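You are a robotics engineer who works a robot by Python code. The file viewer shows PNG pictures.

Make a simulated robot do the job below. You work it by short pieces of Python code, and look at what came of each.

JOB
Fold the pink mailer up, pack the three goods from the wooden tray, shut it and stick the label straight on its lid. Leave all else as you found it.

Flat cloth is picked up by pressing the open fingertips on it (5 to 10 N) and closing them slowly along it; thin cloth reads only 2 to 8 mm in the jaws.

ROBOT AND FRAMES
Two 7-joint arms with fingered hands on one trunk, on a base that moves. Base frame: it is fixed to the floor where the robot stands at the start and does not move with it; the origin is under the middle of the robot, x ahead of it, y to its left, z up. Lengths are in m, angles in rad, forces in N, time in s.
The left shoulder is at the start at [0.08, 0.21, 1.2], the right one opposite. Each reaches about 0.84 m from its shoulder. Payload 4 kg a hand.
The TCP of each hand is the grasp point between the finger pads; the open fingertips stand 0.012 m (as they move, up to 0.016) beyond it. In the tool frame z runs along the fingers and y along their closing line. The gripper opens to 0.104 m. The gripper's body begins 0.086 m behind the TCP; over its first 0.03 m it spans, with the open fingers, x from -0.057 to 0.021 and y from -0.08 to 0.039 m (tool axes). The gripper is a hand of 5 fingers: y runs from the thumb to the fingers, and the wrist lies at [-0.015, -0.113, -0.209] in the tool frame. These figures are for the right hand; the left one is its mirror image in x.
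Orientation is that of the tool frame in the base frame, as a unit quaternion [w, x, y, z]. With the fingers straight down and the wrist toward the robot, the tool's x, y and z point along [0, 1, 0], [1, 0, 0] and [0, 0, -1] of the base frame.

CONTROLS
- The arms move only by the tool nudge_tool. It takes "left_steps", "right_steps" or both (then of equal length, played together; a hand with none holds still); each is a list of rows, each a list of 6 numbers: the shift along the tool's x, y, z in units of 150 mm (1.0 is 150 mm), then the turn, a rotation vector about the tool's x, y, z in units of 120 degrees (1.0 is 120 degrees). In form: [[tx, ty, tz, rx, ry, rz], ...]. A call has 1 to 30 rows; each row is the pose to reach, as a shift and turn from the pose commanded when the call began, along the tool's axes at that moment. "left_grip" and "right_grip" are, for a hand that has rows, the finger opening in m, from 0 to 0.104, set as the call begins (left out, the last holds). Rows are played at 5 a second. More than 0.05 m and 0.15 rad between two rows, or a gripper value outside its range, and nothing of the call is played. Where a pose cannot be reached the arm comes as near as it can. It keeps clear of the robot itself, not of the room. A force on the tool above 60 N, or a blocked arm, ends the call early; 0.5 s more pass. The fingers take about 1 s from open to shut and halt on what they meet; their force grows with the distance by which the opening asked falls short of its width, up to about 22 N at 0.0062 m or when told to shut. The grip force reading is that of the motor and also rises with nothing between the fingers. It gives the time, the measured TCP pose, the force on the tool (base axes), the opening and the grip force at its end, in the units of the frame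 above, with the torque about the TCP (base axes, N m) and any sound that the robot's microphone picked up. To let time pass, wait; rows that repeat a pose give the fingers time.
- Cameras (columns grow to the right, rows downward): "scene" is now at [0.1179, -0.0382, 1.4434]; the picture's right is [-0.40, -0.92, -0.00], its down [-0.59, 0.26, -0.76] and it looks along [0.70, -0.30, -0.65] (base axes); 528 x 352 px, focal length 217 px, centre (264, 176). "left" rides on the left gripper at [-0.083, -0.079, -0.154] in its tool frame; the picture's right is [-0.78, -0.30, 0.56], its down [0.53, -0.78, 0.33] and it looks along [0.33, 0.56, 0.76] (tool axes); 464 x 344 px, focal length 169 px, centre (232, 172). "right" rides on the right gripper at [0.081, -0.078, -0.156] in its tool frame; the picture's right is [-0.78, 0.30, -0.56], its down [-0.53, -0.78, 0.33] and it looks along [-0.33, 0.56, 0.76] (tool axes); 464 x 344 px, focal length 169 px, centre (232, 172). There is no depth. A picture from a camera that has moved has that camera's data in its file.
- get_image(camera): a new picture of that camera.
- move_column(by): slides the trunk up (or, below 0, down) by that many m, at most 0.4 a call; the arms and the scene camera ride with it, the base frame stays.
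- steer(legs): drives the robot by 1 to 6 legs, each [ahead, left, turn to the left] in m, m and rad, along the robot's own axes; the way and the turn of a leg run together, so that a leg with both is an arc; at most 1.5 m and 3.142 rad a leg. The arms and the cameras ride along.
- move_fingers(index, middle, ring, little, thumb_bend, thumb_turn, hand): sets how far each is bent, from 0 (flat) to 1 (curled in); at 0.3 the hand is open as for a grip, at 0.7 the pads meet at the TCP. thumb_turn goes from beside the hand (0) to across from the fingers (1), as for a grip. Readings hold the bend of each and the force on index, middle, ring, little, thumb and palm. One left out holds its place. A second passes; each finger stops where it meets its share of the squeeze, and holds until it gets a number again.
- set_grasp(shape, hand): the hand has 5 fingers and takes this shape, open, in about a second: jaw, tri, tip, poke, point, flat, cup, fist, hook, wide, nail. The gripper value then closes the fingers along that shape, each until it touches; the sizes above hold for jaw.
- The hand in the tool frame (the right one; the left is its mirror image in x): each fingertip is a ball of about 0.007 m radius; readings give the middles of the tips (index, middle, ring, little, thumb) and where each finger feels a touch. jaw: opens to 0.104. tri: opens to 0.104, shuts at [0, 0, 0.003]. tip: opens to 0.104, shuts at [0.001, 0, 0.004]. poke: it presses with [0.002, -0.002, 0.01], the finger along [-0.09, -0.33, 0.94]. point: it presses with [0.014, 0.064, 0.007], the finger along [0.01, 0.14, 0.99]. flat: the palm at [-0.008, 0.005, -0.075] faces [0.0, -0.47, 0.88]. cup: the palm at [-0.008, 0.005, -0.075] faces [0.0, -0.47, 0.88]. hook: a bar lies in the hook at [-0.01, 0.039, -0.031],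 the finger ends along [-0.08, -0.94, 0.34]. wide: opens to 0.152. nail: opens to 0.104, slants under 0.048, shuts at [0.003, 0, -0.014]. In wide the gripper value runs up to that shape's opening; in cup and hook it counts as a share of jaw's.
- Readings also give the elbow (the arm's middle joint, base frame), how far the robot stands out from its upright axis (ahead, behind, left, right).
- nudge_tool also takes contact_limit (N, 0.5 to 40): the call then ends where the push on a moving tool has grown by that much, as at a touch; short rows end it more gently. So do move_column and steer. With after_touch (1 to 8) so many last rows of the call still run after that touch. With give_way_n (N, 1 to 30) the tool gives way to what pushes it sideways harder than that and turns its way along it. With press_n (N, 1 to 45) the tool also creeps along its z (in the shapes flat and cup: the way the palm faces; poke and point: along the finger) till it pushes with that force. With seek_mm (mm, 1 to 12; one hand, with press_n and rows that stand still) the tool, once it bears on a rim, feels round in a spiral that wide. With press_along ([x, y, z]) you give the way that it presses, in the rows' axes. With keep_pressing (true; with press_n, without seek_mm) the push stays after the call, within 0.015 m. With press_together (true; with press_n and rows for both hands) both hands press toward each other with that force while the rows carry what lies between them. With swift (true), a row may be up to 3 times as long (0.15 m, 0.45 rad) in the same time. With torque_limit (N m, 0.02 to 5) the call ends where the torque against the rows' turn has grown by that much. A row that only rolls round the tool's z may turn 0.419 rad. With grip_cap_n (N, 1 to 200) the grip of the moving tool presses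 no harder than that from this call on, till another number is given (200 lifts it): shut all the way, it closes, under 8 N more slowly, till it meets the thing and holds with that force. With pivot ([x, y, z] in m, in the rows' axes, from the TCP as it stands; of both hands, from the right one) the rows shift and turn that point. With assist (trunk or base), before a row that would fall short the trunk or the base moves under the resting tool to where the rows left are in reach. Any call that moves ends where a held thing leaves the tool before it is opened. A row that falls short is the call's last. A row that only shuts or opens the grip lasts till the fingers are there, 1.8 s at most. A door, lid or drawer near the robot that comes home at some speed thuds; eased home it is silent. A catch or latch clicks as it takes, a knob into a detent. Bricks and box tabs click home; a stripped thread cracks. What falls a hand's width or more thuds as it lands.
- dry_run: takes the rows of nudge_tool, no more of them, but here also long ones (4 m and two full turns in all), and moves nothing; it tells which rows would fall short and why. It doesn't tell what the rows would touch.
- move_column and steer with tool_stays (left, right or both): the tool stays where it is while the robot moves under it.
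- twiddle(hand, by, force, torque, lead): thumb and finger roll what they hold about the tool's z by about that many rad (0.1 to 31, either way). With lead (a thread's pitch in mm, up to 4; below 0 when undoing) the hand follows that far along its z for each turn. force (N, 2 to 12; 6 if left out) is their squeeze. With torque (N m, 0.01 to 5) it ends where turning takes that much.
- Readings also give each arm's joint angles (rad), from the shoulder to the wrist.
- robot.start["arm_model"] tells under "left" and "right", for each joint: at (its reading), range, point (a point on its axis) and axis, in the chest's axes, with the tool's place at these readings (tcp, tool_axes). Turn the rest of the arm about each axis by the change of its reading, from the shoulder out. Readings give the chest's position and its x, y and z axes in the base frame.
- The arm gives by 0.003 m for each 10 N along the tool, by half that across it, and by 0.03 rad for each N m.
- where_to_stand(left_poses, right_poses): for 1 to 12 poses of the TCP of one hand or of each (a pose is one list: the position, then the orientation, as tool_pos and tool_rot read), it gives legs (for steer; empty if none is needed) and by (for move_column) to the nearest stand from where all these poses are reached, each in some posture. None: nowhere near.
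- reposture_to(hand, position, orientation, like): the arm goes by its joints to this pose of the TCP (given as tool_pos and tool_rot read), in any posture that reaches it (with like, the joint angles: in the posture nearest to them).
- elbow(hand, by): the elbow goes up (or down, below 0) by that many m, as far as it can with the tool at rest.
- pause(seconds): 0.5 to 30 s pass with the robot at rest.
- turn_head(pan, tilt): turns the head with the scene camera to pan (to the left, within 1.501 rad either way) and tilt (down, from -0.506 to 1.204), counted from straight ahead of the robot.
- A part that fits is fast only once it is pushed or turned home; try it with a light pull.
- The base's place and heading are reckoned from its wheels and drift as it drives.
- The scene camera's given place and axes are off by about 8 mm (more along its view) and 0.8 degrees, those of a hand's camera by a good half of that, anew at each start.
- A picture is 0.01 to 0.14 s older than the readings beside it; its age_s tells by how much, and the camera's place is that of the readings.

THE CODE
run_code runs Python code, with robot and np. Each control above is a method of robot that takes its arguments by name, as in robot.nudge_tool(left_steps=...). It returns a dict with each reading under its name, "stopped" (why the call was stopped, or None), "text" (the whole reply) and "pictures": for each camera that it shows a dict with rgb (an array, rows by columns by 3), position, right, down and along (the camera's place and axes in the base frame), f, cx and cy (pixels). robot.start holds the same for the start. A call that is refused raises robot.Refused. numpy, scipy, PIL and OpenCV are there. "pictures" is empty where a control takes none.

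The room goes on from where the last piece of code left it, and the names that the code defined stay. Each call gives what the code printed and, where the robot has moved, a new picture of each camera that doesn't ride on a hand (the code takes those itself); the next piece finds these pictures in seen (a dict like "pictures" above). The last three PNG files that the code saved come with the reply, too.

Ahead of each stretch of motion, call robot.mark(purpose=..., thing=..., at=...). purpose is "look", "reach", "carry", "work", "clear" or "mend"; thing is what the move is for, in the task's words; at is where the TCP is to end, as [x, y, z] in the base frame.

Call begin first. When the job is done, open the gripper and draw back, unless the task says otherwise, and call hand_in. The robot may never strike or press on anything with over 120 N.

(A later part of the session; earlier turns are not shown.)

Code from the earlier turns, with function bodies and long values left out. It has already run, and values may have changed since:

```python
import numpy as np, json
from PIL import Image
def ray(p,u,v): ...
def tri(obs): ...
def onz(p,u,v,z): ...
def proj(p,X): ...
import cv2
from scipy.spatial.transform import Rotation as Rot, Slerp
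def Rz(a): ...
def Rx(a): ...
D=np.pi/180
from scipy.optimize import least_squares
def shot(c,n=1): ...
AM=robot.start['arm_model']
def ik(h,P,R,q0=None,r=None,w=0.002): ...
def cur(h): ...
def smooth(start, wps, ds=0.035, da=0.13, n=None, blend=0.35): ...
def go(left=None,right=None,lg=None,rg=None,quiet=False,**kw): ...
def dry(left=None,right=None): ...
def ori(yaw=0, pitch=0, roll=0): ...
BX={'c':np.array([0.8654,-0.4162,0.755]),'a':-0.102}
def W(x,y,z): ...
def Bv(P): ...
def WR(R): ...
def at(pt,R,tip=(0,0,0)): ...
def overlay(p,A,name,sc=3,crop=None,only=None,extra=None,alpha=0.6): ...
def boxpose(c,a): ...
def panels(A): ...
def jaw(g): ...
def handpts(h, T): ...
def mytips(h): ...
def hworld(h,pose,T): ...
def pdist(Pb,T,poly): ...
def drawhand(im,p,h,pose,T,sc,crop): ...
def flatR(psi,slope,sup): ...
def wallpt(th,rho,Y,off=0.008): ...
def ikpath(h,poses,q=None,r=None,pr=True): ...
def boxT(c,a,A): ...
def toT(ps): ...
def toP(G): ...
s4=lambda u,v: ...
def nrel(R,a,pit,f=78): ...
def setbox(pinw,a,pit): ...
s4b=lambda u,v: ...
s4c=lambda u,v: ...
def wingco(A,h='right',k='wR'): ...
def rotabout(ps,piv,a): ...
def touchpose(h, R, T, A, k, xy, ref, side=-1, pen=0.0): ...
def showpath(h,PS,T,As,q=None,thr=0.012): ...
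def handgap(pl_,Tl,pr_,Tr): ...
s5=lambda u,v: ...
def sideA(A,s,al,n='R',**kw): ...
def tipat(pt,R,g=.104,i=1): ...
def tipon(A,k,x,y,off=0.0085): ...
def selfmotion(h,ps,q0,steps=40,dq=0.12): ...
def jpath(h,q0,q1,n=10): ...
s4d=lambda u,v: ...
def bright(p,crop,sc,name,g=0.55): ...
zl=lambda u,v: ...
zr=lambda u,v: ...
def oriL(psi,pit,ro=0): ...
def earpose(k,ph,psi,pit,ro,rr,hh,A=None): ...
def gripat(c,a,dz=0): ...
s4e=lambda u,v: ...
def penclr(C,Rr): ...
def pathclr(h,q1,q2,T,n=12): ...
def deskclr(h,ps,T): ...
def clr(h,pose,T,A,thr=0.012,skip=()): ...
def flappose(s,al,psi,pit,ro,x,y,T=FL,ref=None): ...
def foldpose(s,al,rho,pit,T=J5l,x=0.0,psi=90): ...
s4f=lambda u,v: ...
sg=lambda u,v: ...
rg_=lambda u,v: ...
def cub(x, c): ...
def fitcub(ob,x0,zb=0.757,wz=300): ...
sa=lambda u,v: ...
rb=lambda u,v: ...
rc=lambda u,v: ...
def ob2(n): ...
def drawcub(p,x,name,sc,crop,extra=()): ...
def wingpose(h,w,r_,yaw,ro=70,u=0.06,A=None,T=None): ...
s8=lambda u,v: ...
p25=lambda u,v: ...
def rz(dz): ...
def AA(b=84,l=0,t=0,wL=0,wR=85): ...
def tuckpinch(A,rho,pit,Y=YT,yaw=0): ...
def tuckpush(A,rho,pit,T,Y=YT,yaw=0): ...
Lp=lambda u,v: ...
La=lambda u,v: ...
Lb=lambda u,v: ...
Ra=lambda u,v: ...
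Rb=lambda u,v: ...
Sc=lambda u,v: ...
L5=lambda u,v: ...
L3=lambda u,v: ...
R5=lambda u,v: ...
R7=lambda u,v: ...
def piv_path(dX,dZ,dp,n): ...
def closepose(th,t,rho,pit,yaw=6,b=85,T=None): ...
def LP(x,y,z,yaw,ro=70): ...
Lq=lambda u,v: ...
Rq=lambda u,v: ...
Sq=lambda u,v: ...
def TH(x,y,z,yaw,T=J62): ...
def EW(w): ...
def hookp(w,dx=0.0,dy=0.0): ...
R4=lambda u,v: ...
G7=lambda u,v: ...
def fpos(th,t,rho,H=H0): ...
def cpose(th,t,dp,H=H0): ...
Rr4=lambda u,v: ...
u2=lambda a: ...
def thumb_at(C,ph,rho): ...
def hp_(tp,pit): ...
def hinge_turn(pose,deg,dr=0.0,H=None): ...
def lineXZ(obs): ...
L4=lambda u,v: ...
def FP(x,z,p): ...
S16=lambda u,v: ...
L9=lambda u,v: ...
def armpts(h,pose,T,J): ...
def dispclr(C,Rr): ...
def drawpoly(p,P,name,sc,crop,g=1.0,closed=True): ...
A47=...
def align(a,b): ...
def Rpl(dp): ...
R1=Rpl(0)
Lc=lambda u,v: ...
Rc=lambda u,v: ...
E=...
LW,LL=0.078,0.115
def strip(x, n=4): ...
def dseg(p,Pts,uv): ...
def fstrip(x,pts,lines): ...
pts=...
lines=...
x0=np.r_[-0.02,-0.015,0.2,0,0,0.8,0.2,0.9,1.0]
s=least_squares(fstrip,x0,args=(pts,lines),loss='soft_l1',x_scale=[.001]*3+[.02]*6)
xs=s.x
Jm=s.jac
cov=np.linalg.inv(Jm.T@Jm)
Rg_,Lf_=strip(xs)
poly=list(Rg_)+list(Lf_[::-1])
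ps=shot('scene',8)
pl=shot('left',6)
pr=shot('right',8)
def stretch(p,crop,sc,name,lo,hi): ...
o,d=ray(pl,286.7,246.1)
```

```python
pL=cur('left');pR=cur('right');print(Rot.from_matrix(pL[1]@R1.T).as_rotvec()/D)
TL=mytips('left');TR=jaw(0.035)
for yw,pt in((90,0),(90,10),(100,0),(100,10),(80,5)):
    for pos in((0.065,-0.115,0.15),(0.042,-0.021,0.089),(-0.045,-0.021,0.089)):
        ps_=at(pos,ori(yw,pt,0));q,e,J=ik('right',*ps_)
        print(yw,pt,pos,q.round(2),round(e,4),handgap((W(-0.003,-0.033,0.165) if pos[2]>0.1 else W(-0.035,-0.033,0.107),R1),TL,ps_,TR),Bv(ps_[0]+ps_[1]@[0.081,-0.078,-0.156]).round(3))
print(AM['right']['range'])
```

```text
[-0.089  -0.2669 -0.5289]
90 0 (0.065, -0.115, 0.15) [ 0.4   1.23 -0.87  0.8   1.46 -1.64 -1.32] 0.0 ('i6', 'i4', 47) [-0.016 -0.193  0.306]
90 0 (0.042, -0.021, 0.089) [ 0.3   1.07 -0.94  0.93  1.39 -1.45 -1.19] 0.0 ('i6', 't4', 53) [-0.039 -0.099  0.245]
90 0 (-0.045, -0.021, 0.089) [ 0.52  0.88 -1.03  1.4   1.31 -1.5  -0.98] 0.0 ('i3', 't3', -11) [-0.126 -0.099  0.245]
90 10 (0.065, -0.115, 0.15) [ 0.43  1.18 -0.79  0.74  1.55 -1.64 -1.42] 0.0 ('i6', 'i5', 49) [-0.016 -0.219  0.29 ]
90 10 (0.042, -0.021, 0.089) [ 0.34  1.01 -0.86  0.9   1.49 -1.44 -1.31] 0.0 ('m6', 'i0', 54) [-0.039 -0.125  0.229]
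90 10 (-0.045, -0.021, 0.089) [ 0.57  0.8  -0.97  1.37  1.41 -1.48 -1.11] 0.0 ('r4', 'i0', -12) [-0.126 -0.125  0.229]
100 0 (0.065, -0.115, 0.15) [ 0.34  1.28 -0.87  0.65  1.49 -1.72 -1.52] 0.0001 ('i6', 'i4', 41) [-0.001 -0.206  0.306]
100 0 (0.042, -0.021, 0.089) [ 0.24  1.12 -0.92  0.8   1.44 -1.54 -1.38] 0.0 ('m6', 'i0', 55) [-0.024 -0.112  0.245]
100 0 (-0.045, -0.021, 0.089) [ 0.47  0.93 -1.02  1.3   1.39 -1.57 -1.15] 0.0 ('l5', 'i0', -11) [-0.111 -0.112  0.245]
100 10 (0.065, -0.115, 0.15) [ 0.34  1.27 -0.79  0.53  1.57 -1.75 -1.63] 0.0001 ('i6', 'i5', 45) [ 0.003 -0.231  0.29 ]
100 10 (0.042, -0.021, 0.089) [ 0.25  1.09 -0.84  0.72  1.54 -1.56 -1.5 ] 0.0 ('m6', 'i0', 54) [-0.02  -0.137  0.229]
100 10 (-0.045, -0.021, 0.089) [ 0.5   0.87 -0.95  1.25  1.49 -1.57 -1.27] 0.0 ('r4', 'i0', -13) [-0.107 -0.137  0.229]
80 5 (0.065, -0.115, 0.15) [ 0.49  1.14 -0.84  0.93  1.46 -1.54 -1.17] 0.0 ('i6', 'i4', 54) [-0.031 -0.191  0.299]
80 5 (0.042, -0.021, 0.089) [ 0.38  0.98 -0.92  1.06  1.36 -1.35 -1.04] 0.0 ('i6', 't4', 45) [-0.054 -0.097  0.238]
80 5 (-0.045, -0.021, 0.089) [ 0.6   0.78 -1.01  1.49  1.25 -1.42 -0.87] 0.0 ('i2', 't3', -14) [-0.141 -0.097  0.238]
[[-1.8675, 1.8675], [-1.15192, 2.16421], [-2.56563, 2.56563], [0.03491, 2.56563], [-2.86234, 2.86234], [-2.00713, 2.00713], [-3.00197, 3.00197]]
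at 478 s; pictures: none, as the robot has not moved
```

```python
robot.mark(purpose='carry',thing='label',at=[float(v) for v in W(-0.035,-0.033,0.107).round(3)])
tl=(pL[0]+[0,0,-0.032],pL[1]);tr_=at((0.062,-0.112,0.147),ori(90,0,0))
n=5
PL_=smooth(pL,[tl],n=n);PR_=smooth(pR,[tr_],n=n)
dry(PL_,PR_)
r=go(left=PL_,right=PR_,rg=0.035)
ps=shot('scene',4); pl=shot('left',4); pr=shot('right',4)
bright(ps,(240,145,340,235),9,'s.png',1.0); bright(pl,(215,160,345,270),8,'l.png',0.9); bright(pr,(130,60,300,240),5,'r.png',1.1)
print(Bv(cur('left')[0]),r['left_elbow'])
```

```text
DRY every row is in reach
left fingertips at the last pose, as now bent (base frame): [[0.795, -0.497, 0.917], [0.791, -0.482, 0.924], [0.784, -0.468, 0.93], [0.773, -0.46, 0.943], [0.787, -0.49, 0.912]]
right fingertips at the last pose, as now bent (base frame): [[0.85, -0.546, 0.896], [0.867, -0.547, 0.896], [0.884, -0.547, 0.9], [0.899, -0.546, 0.913], [0.853, -0.606, 0.897]]
t 479.8 stopped: None
  left pos [0.7906, -0.4935, 0.9191] F [-0.4, -0.7, -0.6] T [-0.03, 0.01, 0.01] gap 0.0002 ff [2.0, 0.3, 0.2, 0.0, 2.3, 0.0] q [-1.553, 0.466, 0.819, 1.312, -2.077, -0.955, 1.194]
  right pos [0.8534, -0.5755, 0.8974] F [-0.9, -0.5, -0.5] T [-0.01, 0.0, -0.02] gap 0.0352 ff [0.1, 0.0, 0.1, 0.1, 0.1, 0.0] q [0.414, 1.206, -0.867, 0.836, 1.459, -1.628, -1.309]
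  > left_touch: [[-0.0031, -0.0019, 0.0038], -, -, -, [0.0011, -0.0034, 0.0039]]
  > left joints allow a turn about the tool's z of: [0.524, -1.745]
  > right joints allow a turn about the tool's z of: [3.84, -0.698]
[-0.0035 -0.0329  0.1676] [0.3474, -0.3013, 0.879]
at 480 s; pictures: scene, s.png, l.png, r.png
```

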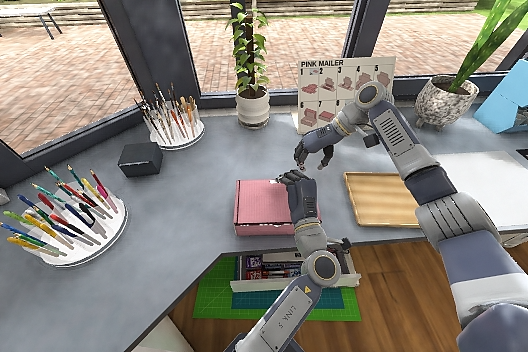

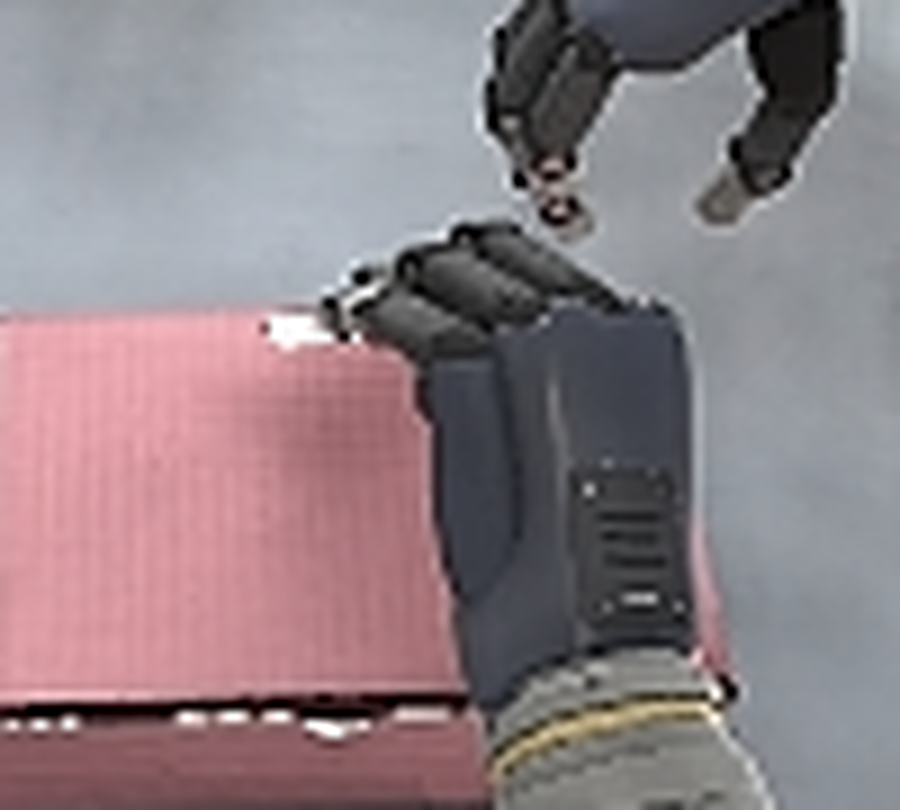

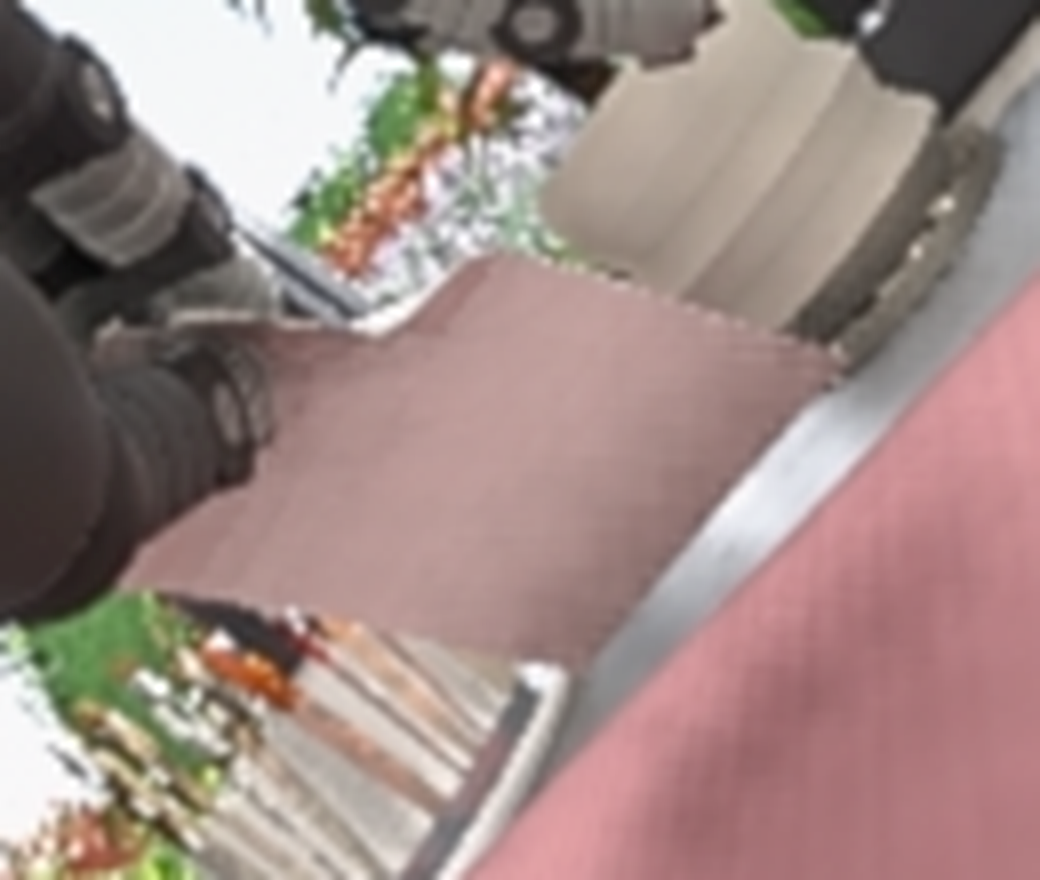

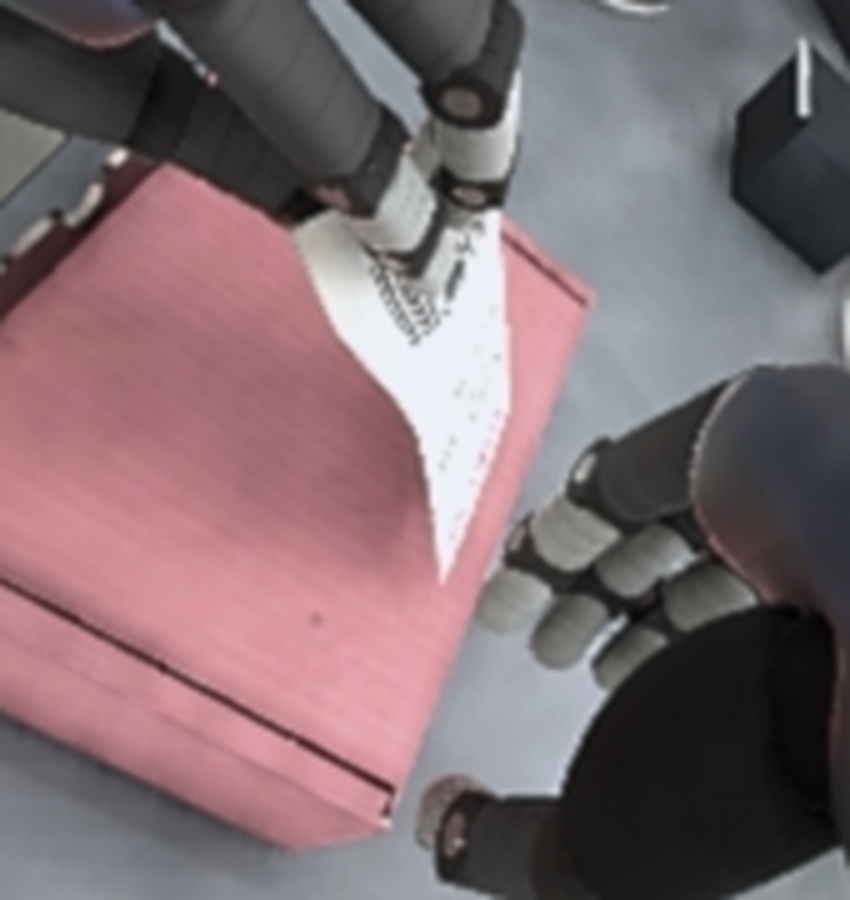

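```python
Lc=lambda u,v:(pl,215+u/8,160+v/8);Rc=lambda u,v:(pr,130+u/5,60+v/5)
E={'nr':tri([Lc(95,335),Rc(293,230)]),'k1':tri([Lc(380,332),Rc(335,335)]),'k2':tri([Lc(495,252),Rc(412,420)]),'fr':tri([Lc(848,358),Rc(442,587)]),'fl':tri([Lc(575,680),Rc(510,405)])}
for k,e in E.items(): print(k,Bv(e[0]).round(4),e[1])
v=Bv(E['fl'][0])-Bv(E['fr'][0]);print(np.linalg.norm(v),np.degrees(np.arctan2(-v[0],v[1])),np.degrees(np.arcsin(v[2]/np.linalg.norm(v))))
for uv in((392,800),(440,685),(540,420),(590,305)): print(Bv(onz(*Rc(*uv),0.7515+0.078)).round(4))
for uv in((0,578),(160,665),(385,785)): print(Bv(onz(*Rc(*uv),0.7515+0.078)).round(4))
overlay(pr,A47,'r.png',4,(90,60,300,260),only=('l',))
overlay(pl,A47,'l.png',2,None,only=('l',))
```

```text
nr [-0.0274 -0.0463  0.1702] [0.0053 0.0053]
k1 [-0.0048 -0.0505  0.1489] [0.001 0.001]
k2 [ 0.0213 -0.0552  0.1442] [0.0022 0.0022]
fr [ 0.0633 -0.0559  0.0924] [0.0008 0.0008]
fl [0.0609 0.0237 0.0912] [0.0021 0.0021]
0.07963429639382569 1.7203854817949722 -0.8465332794129096
[ 0.0796 -0.115   0.078 ]
[ 0.0804 -0.0763  0.078 ]
[0.0788 0.0434 0.078 ]
[0.0808 0.1198 0.078 ]
[-0.0361 -0.1123  0.078 ]
[ 0.006  -0.1125  0.078 ]
[ 0.0759 -0.1121  0.078 ]
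at 480 s; pictures: r.png, l.png
```

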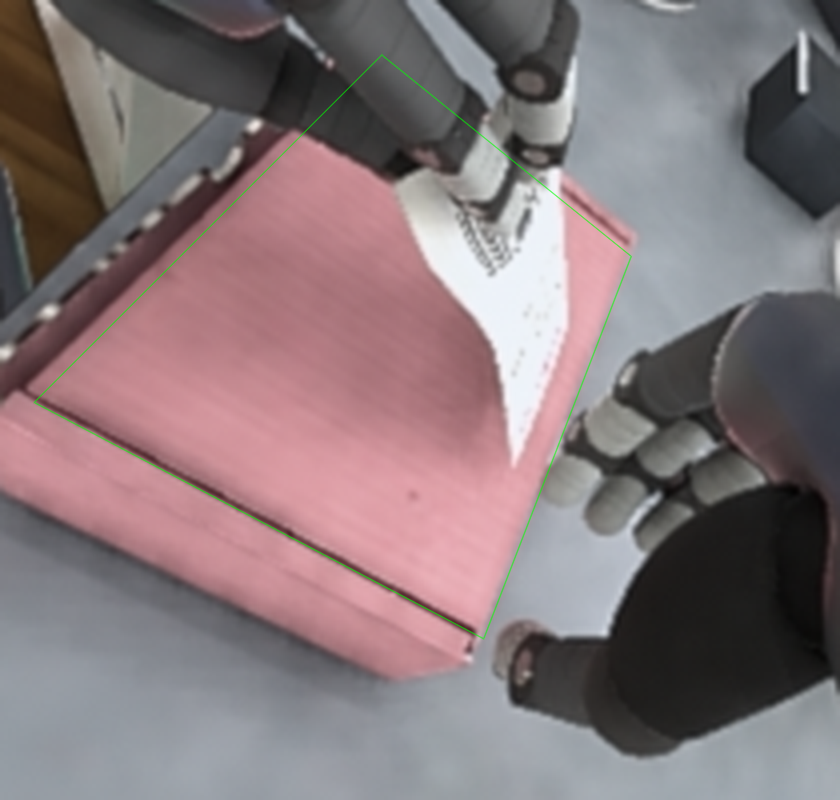

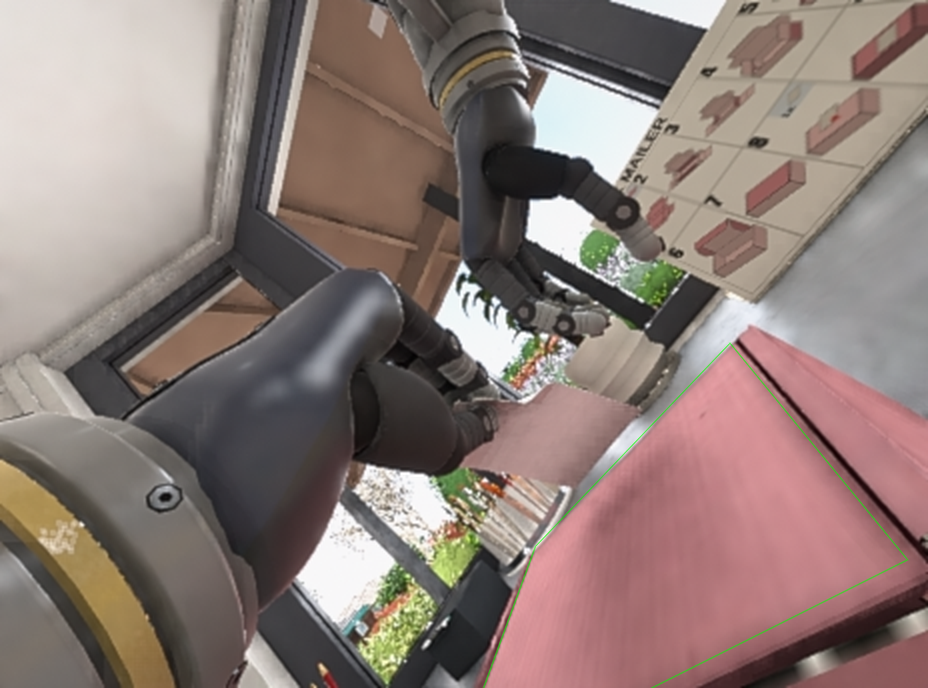

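```python
pL=cur('left');b0=Bv(pL[0]);R2=Rz(-1.0*D)@pL[1]
edge=np.array([0.0615,-0.0365,0.0785])
dx0,dz0=0.062-b0[0],b0[2]-0.0918;ch=np.hypot(dx0,dz0);a0=np.arctan2(dz0,dx0);print(ch,a0/D)
PL_=[(W(b0[0],-0.035,b0[2]-0.007),Rz(-0.6*D)@pL[1])]
for s_ in np.linspace(0,1,8):
    a=a0+(np.arcsin(0.030/(ch-0.002))-a0)*s_;c_=ch-0.002*s_
    PL_.append((W(edge[0]-c_*np.cos(a),edge[1],edge[2]+c_*np.sin(a)),R2))
TL=mytips('left')
for p_ in PL_: print(Bv(p_[0]).round(4),clr('left',p_,TL,A47,0.02,skip=[k for k in panels(A47) if k not in('l','f','pR','pL')]))
dry(left=PL_)
```

```text
0.10020233684365211 49.153927434586066
[-0.0035 -0.035   0.1606] {}
[-0.004  -0.0365  0.1543] {}
[-0.0096 -0.0365  0.1487] {}
[-0.0146 -0.0365  0.1428] {}
[-0.0192 -0.0365  0.1365] {}
[-0.0232 -0.0365  0.1299] {}
[-0.0267 -0.0365  0.123 ] {'f': ('t4', 17)}
[-0.0296 -0.0365  0.1158] {'f': ('t4', 10), 'l': ('t5', 14)}
[-0.032  -0.0365  0.1085] {'f': ('t5', 4), 'l': ('t5', 8)}
DRY every row is in reach
left fingertips at the last pose, as now bent (base frame): [[0.766, -0.5, 0.858], [0.763, -0.485, 0.865], [0.756, -0.47, 0.87], [0.745, -0.462, 0.884], [0.759, -0.492, 0.853]]
at 480 s; pictures: scene
```

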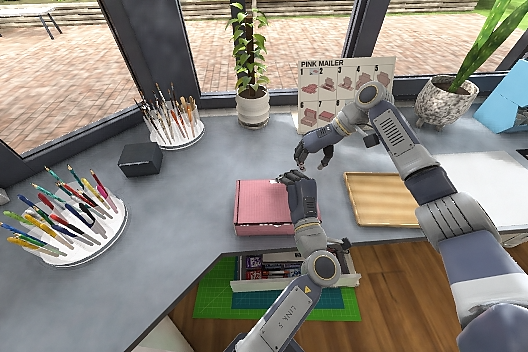

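```python
r=go(left=PL_,contact_limit=4)
ps=shot('scene',4); pl=shot('left',4); pr=shot('right',4)
bright(ps,(230,145,340,245),8,'s.png',1.0); bright(pl,(195,140,375,290),6,'l.png',0.8); bright(pr,(90,60,290,240),5,'r.png',1.1)
print(Bv(cur('left')[0]),r['left_elbow'])
```

```text
t 483.0 stopped: None
  left pos [0.7608, -0.4948, 0.8602] F [-1.1, -0.5, -0.5] T [0.04, -0.02, 0.01] gap 0.0002 ff [2.0, 0.2, 0.3, 0.0, 2.3, 0.1] q [-1.616, 0.382, 0.805, 1.196, -2.103, -1.079, 1.361]
  right pos [0.8533, -0.5755, 0.8974] F [0.4, -0.4, -0.1] T [-0.02, -0.05, -0.01] gap 0.0352 ff [0.0, 0.0, 0.1, 0.0, 0.0, 0.0] q [0.414, 1.206, -0.867, 0.836, 1.459, -1.628, -1.309]
  > left_touch: [[-0.003, -0.002, 0.0044], -, -, -, [0.0016, -0.0027, 0.0027]]
  > left joints allow a turn about the tool's z of: [4.363, -1.571]
[-0.0332 -0.0357  0.1087] [0.344, -0.2751, 0.8691]
at 483 s; pictures: scene, s.png, l.png, r.png
```

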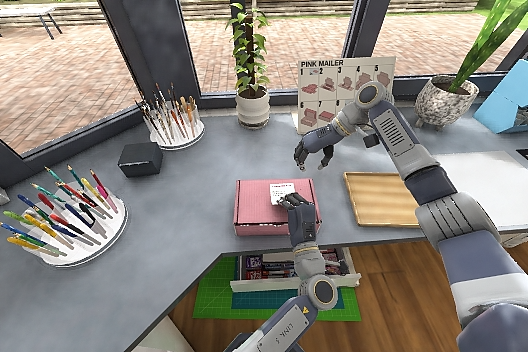

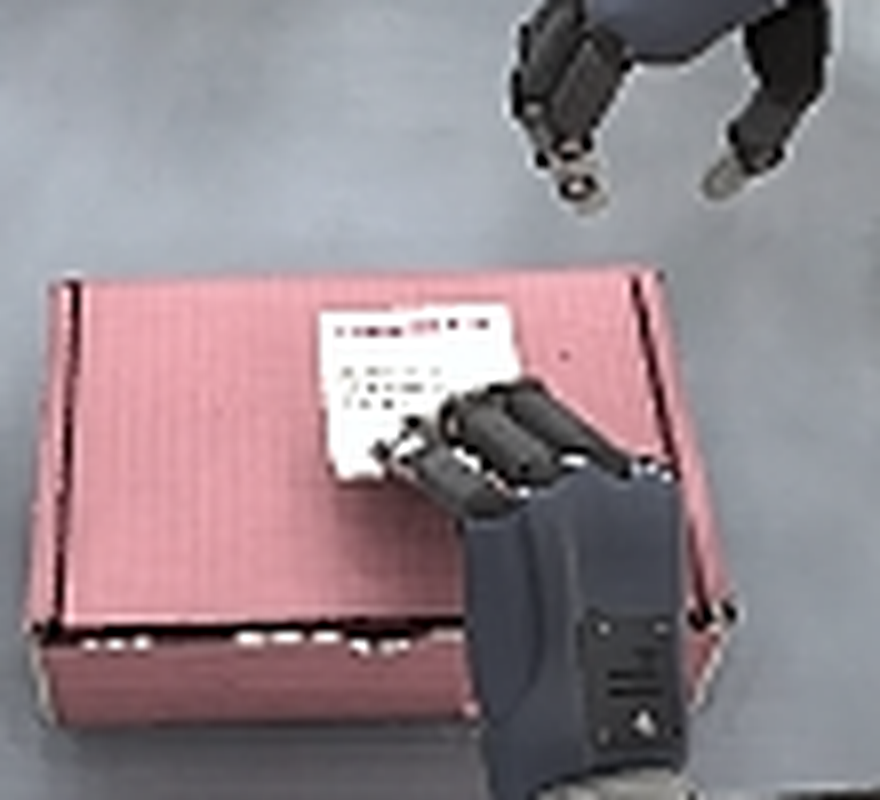

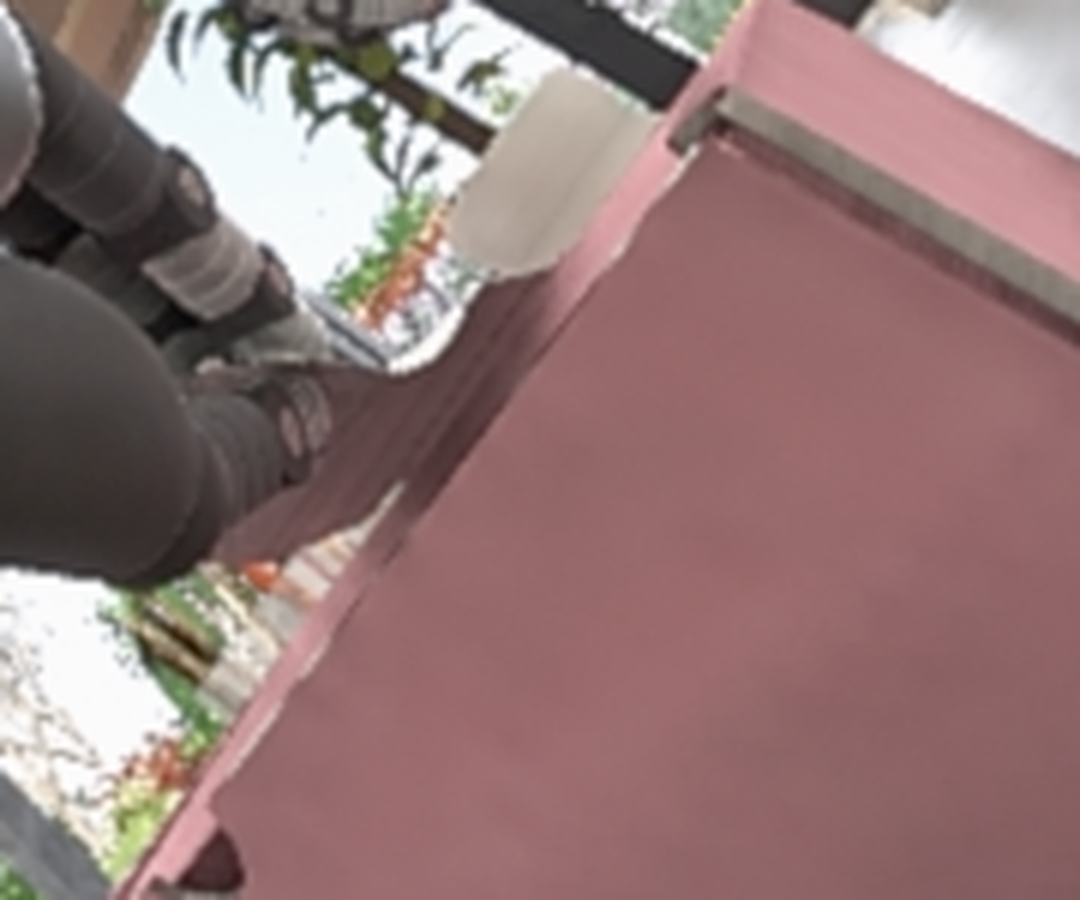

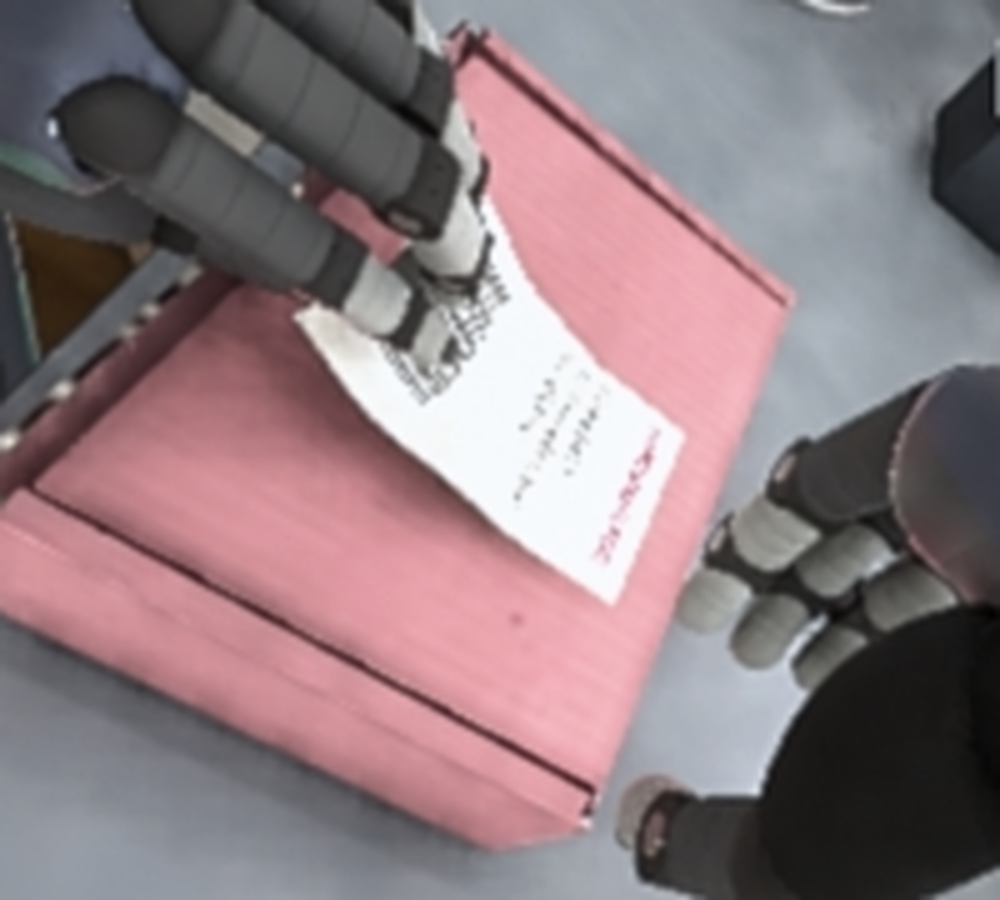

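```python
Rc=lambda u,v:(pr,90+u/5,60+v/5);Sc=lambda u,v:(ps,230+u/8,145+v/8)
zl=0.7515+0.079
def rect(p,name,sc=4000,z=zl,xr=(-0.1,0.11),yr=(-0.14,0.14),g=1.0):
    ys=np.arange(yr[1],yr[0],-1/sc);xs_=np.arange(xr[1],xr[0],-1/sc);YY,XX=np.meshgrid(ys,xs_)
    P_=np.stack([XX,YY,np.zeros_like(XX)],-1).reshape(-1,3)@Rz(BX['a']).T+[BX['c'][0],BX['c'][1],z]
    U=proj(p,P_).reshape(*XX.shape,2).astype(np.float32)-0.5
    im=cv2.remap(p['rgb'],U[...,0],U[...,1],cv2.INTER_CUBIC);im=np.uint8(255*(im/255.)**g)
    if name:
        o=im.copy()
        for x in np.arange(-0.08,0.101,0.02): cv2.line(o,(0,int((xr[1]-x)*sc)),(o.shape[1],int((xr[1]-x)*sc)),(0,255,0),1)
        for y in np.arange(-0.12,0.121,0.02): cv2.line(o,(int((yr[1]-y)*sc),0),(int((yr[1]-y)*sc),o.shape[0]),(0,255,0),1)
        Image.fromarray(cv2.addWeighted(im,0.7,o,0.3,0)).save(name)
    return im
rect(pr,'r.png');rect(ps,'s.png')
for uv in((612,605),(686,432),(500,530),(600,368)): print(Bv(onz(*Rc(*uv),zl)).round(4))
for uv in((318,312),(508,303)): print(Bv(onz(*Sc(*uv),zl)).round(4))
```

```text
[ 0.0612 -0.0583  0.079 ]
[0.0603 0.02   0.079 ]
[ 0.0197 -0.0571  0.079 ]
[0.0219 0.02   0.079 ]
[0.061  0.0138 0.079 ]
[ 0.0633 -0.0636  0.079 ]
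at 483 s; pictures: r.png, s.png
```

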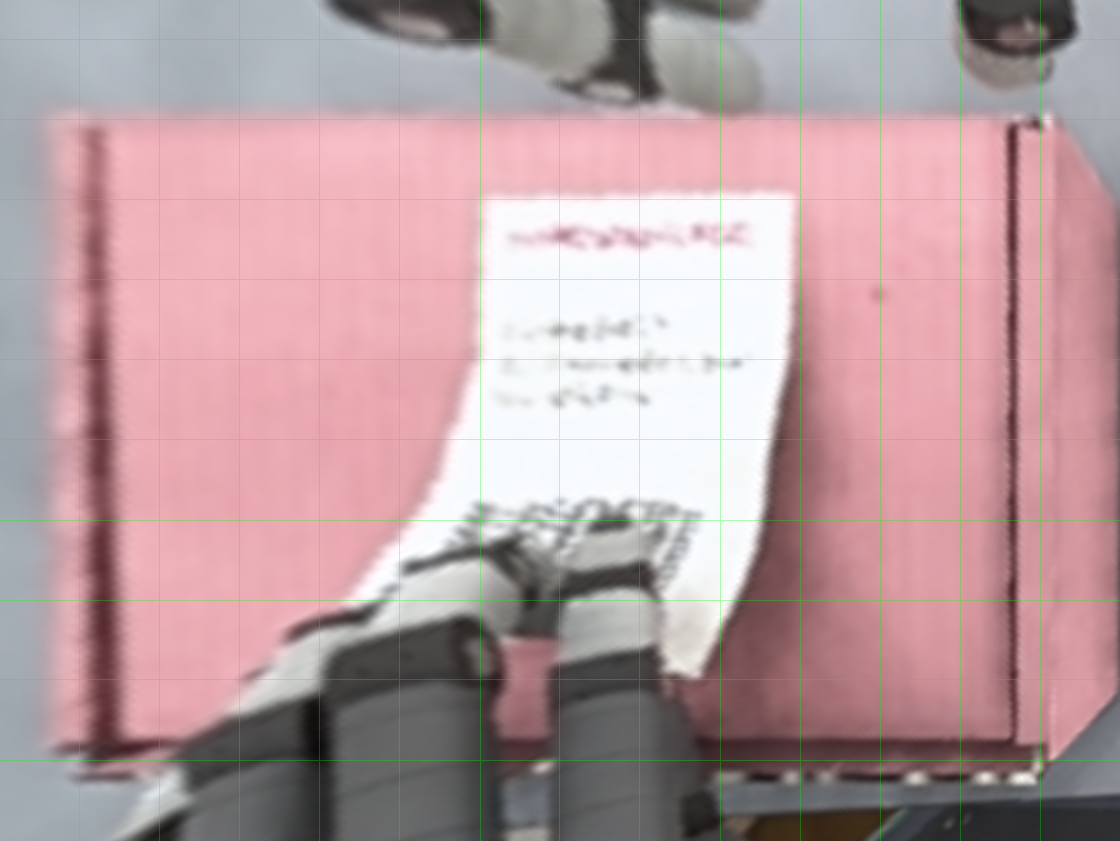

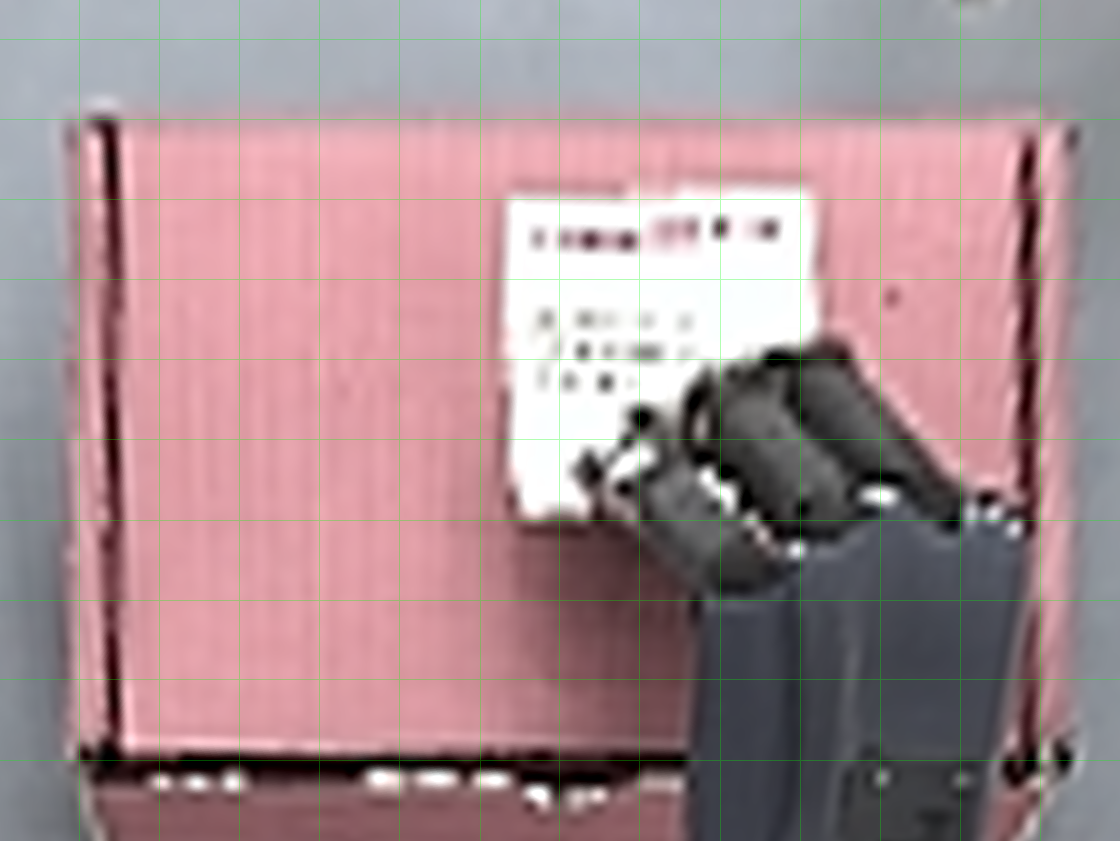

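```python
pR=cur('right');RR=WR(ori(90,0,0));TR=mytips('right')
pin=(W(0.044,-0.021,0.096),RR)
PR_=smooth(pR,[(W(0.048,-0.035,0.125),RR),(W(0.044,-0.021,0.108),RR),pin],ds=0.022,blend=0.15)
print([handgap(cur('left'),mytips('left'),p_,TR) for p_ in PR_])
robot.mark(purpose='reach',thing='label',at=[float(v) for v in pin[0].round(3)])
r=go(right=PR_)
robot.mark(purpose='work',thing='label',at=[float(v) for v in W(0.044,-0.021,0.089).round(3)])
pR=cur('right')
r=go(right=[pR]*5,press_n=6)
print(r['text'][-600:]);print(Bv(cur('right')[0]),r['right_touch'])
ps=shot('scene',4); pl=shot('left',4); pr=shot('right',4)
bright(ps,(230,145,340,245),8,'s.png',1.0); bright(pl,(195,140,375,290),6,'l.png',0.8); bright(pr,(110,90,310,280),5,'r.png',1.1)
```

```text
[('i6', 'i7', 71), ('i7', 'i8', 65), ('i7', 'i8', 62), ('m7', 'i8', 61), ('i7', 't7', 58), ('i6', 't4', 54)]
t 484.7 stopped: None
  left pos [0.7608, -0.4946, 0.8602] F [-0.8, 0.0, -0.2] T [0.01, 0.01, 0.02] gap 0.0002 ff [1.9, 0.3, 0.3, 0.0, 2.3, 0.0] q [-1.616, 0.382, 0.805, 1.197, -2.101, -1.077, 1.358]
  right pos [0.8407, -0.4827, 0.8484] F [-1.1, 0.1, 0.5] T [-0.01, -0.02, 0.0] gap 0.0352 ff [0.0, 0.0, 0.0, 0.1, 0.0, 0.1] q [0.293, 1.091, -0.929, 0.93, 1.393, -1.464, -1.173]
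  > left_touch: [[-0.0024, -0.002, 0.0047], -, -, -, [0.0011, -0.0029, 0.0027]]
  > right joints allow a turn about the tool's z of: [3.665, -0.698]
t 486.2 stopped: None
  left pos [0.7608, -0.4944, 0.8601] F [-0.2, 0.0, -0.3] T [0.0, -0.02, -0.04] gap 0.0002 ff [2.8, 0.4, 0.3, 0.1, 2.8, 0.1] q [-1.614, 0.384, 0.805, 1.197, -2.103, -1.075, 1.358]
  right pos [0.8408, -0.4841, 0.84] F [0.0, 0.9, 4.7] T [0.04, 0.01, -0.01] gap 0.036 ff [0.0, 3.0, 0.1, 0.0, 2.1, 0.0] q [0.291, 1.073, -0.929, 0.92, 1.388, -1.45, -1.19]
  > left_mean force: [0.12, -0.07, -0.24]
  > left_touch: [[-0.0031, -0.0015, 0.0037], [0.0106, -0.0039, 0.0023], -, -, [0.0006, -0.0028, 0.0028]]
  > right_mean force: [0.05, 0.33, 1.84]
  > right_touch: [-, [-0.01, 0.0234, 0.0129], -, -, [0.0038, -0.0273, 0.0118]]
  > right joints allow a turn about the tool's z of: [2.967, -0.698]
0.0], [-0.0424, 0.0276, -0.0138], [0.0002, -0.0245, 0.0024]]
right_touch: [-, [-0.01, 0.0234, 0.0129], -, -, [0.0038, -0.0273, 0.0118]]
right_joint angles: [0.291, 1.073, -0.929, 0.92, 1.388, -1.45, -1.19]
right_elbow: [0.5747, -0.7062, 0.996]
right joints allow a turn about the tool's z of: [2.967, -0.698]
trunk travel left (down, up): [-0.526, 0.314]
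robot x, y, heading: [0.2718, -0.3834, -0.077]
stands out: [0.637, 0.27, 0.281, 0.375]
chest position: [0.2764, -0.3824, 1.15]
chest axes: [[0.997, -0.0773, -0.0019], [0.0773, 0.997, 0.0007], [0.0018, -0.0009, 1.0]]
head pan, tilt: [0.002, 0.85]
[ 0.0462 -0.0211  0.0885] [None, [-0.01, 0.0234, 0.0129], None, None, [0.0038, -0.0273, 0.0118]]
at 486 s; pictures: scene, s.png, l.png, r.png
```

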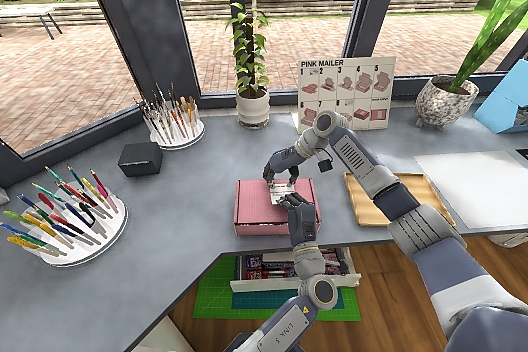

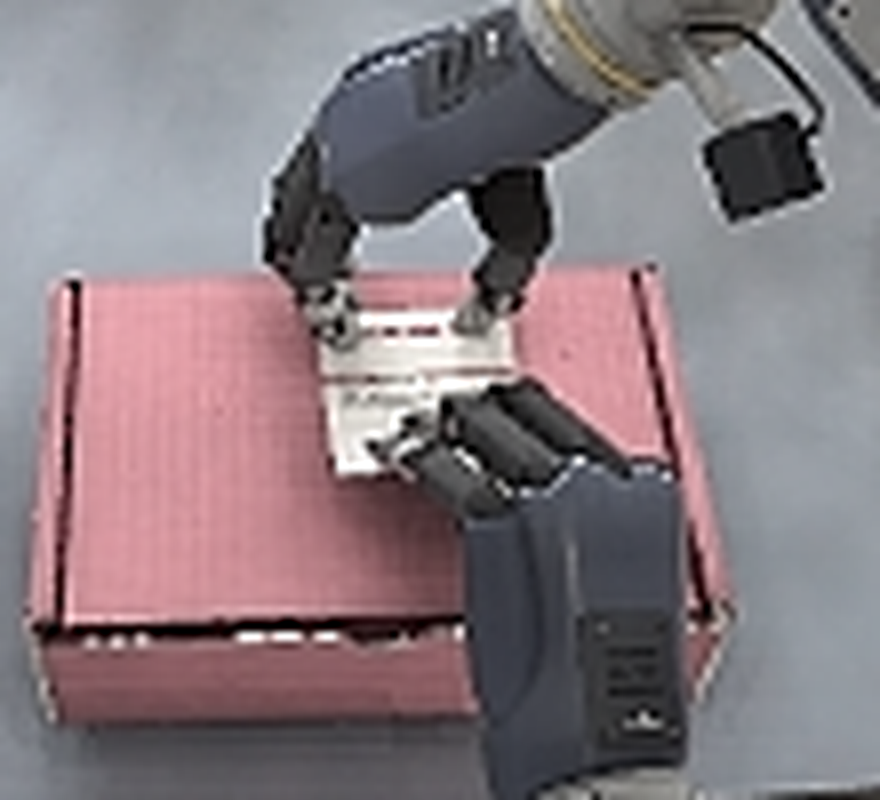

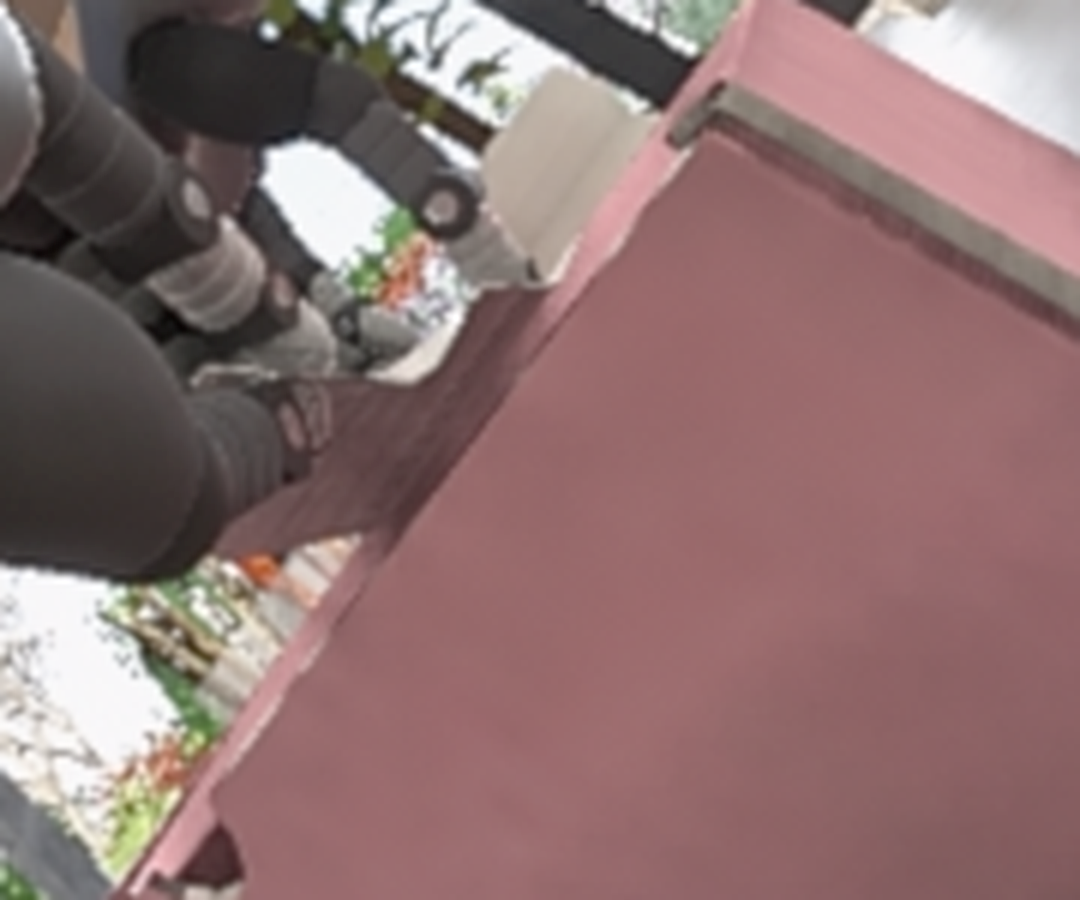

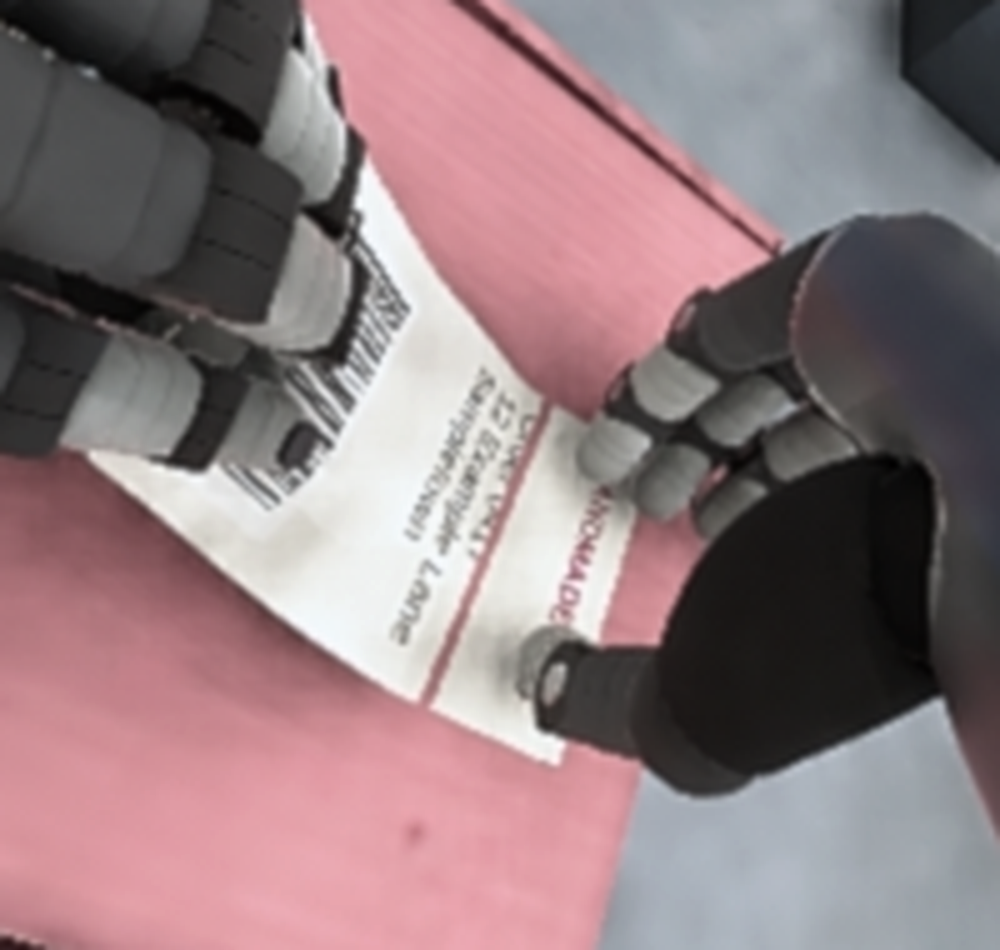

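```python
pL=cur('left');b0=Bv(pL[0]);up=pL[1]@np.array([0,0.008,0])
wps=[(pL[0]+up*0.5,pL[1]),(pL[0]+up,pL[1])]
wps+=[(W(*(Bv(pL[0]+up)+np.array(d_))),pL[1]) for d_ in((-0.008,0,0.0),(-0.02,0,0.001),(-0.034,0.002,0.004),(-0.047,0.008,0.011))]
for p_ in wps: print(Bv(p_[0]).round(4),clr('left',p_,jaw(0.016),A47,0.02,skip=[k for k in panels(A47) if k not in('l','f','pR','pL')]))
dry(left=wps)
robot.mark(purpose='clear',thing='label',at=[float(v) for v in wps[-1][0].round(3)])
r=go(left=wps,lg=0.018,grip_cap_n=200)
ps=shot('scene',4); pl=shot('left',4); pr=shot('right',4)
bright(ps,(230,145,340,245),8,'s.png',1.0); bright(pl,(195,120,375,290),5,'l.png',0.8); bright(pr,(70,70,310,280),4,'r.png',1.1)
```

```text
[-0.0312 -0.0363  0.1119] {'f': ('t5', 2), 'l': ('t6', 7)}
[-0.0292 -0.0374  0.1152] {'f': ('t5', 6), 'l': ('t5', 10)}
[-0.0372 -0.0374  0.1152] {'f': ('t5', 5), 'l': ('t6', 11)}
[-0.0492 -0.0374  0.1162] {'f': ('t6', 7), 'l': ('t6', 15)}
[-0.0632 -0.0354  0.1192] {'f': ('t7', 14)}
[-0.0762 -0.0294  0.1262] {}
DRY every row is in reach
left fingertips at the last pose, as now bent (base frame): [[0.724, -0.493, 0.875], [0.721, -0.476, 0.882], [0.713, -0.462, 0.888], [0.702, -0.454, 0.901], [0.716, -0.484, 0.871]]
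t 488.1 stopped: None
  left pos [0.7178, -0.4886, 0.8789] F [-0.8, 1.0, -0.5] T [-0.03, 0.02, 0.01] gap 0.0244 ff [0.0, 0.1, 0.0, 0.1, 0.8, 0.1] q [-1.635, 0.262, 0.597, 1.347, -1.908, -1.23, 1.215]
  right pos [0.8391, -0.484, 0.8394] F [-1.9, -0.4, 5.8] T [0.0, 0.04, 0.0] gap 0.0376 ff [0.6, 2.0, 0.0, 0.1, 2.9, 0.0] q [0.291, 1.073, -0.93, 0.918, 1.388, -1.452, -1.192]
  > left_touch: [-, -, -, -, [0.0025, -0.0162, 0.0022]]
  > right_touch: [[0.0096, 0.0242, 0.0115], [-0.0095, 0.0217, 0.0108], -, -, [0.0029, -0.0297, 0.0119]]
  > left joints allow a turn about the tool's z of: [3.142, -1.745]
at 488 s; pictures: scene, s.png, l.png, r.png
```

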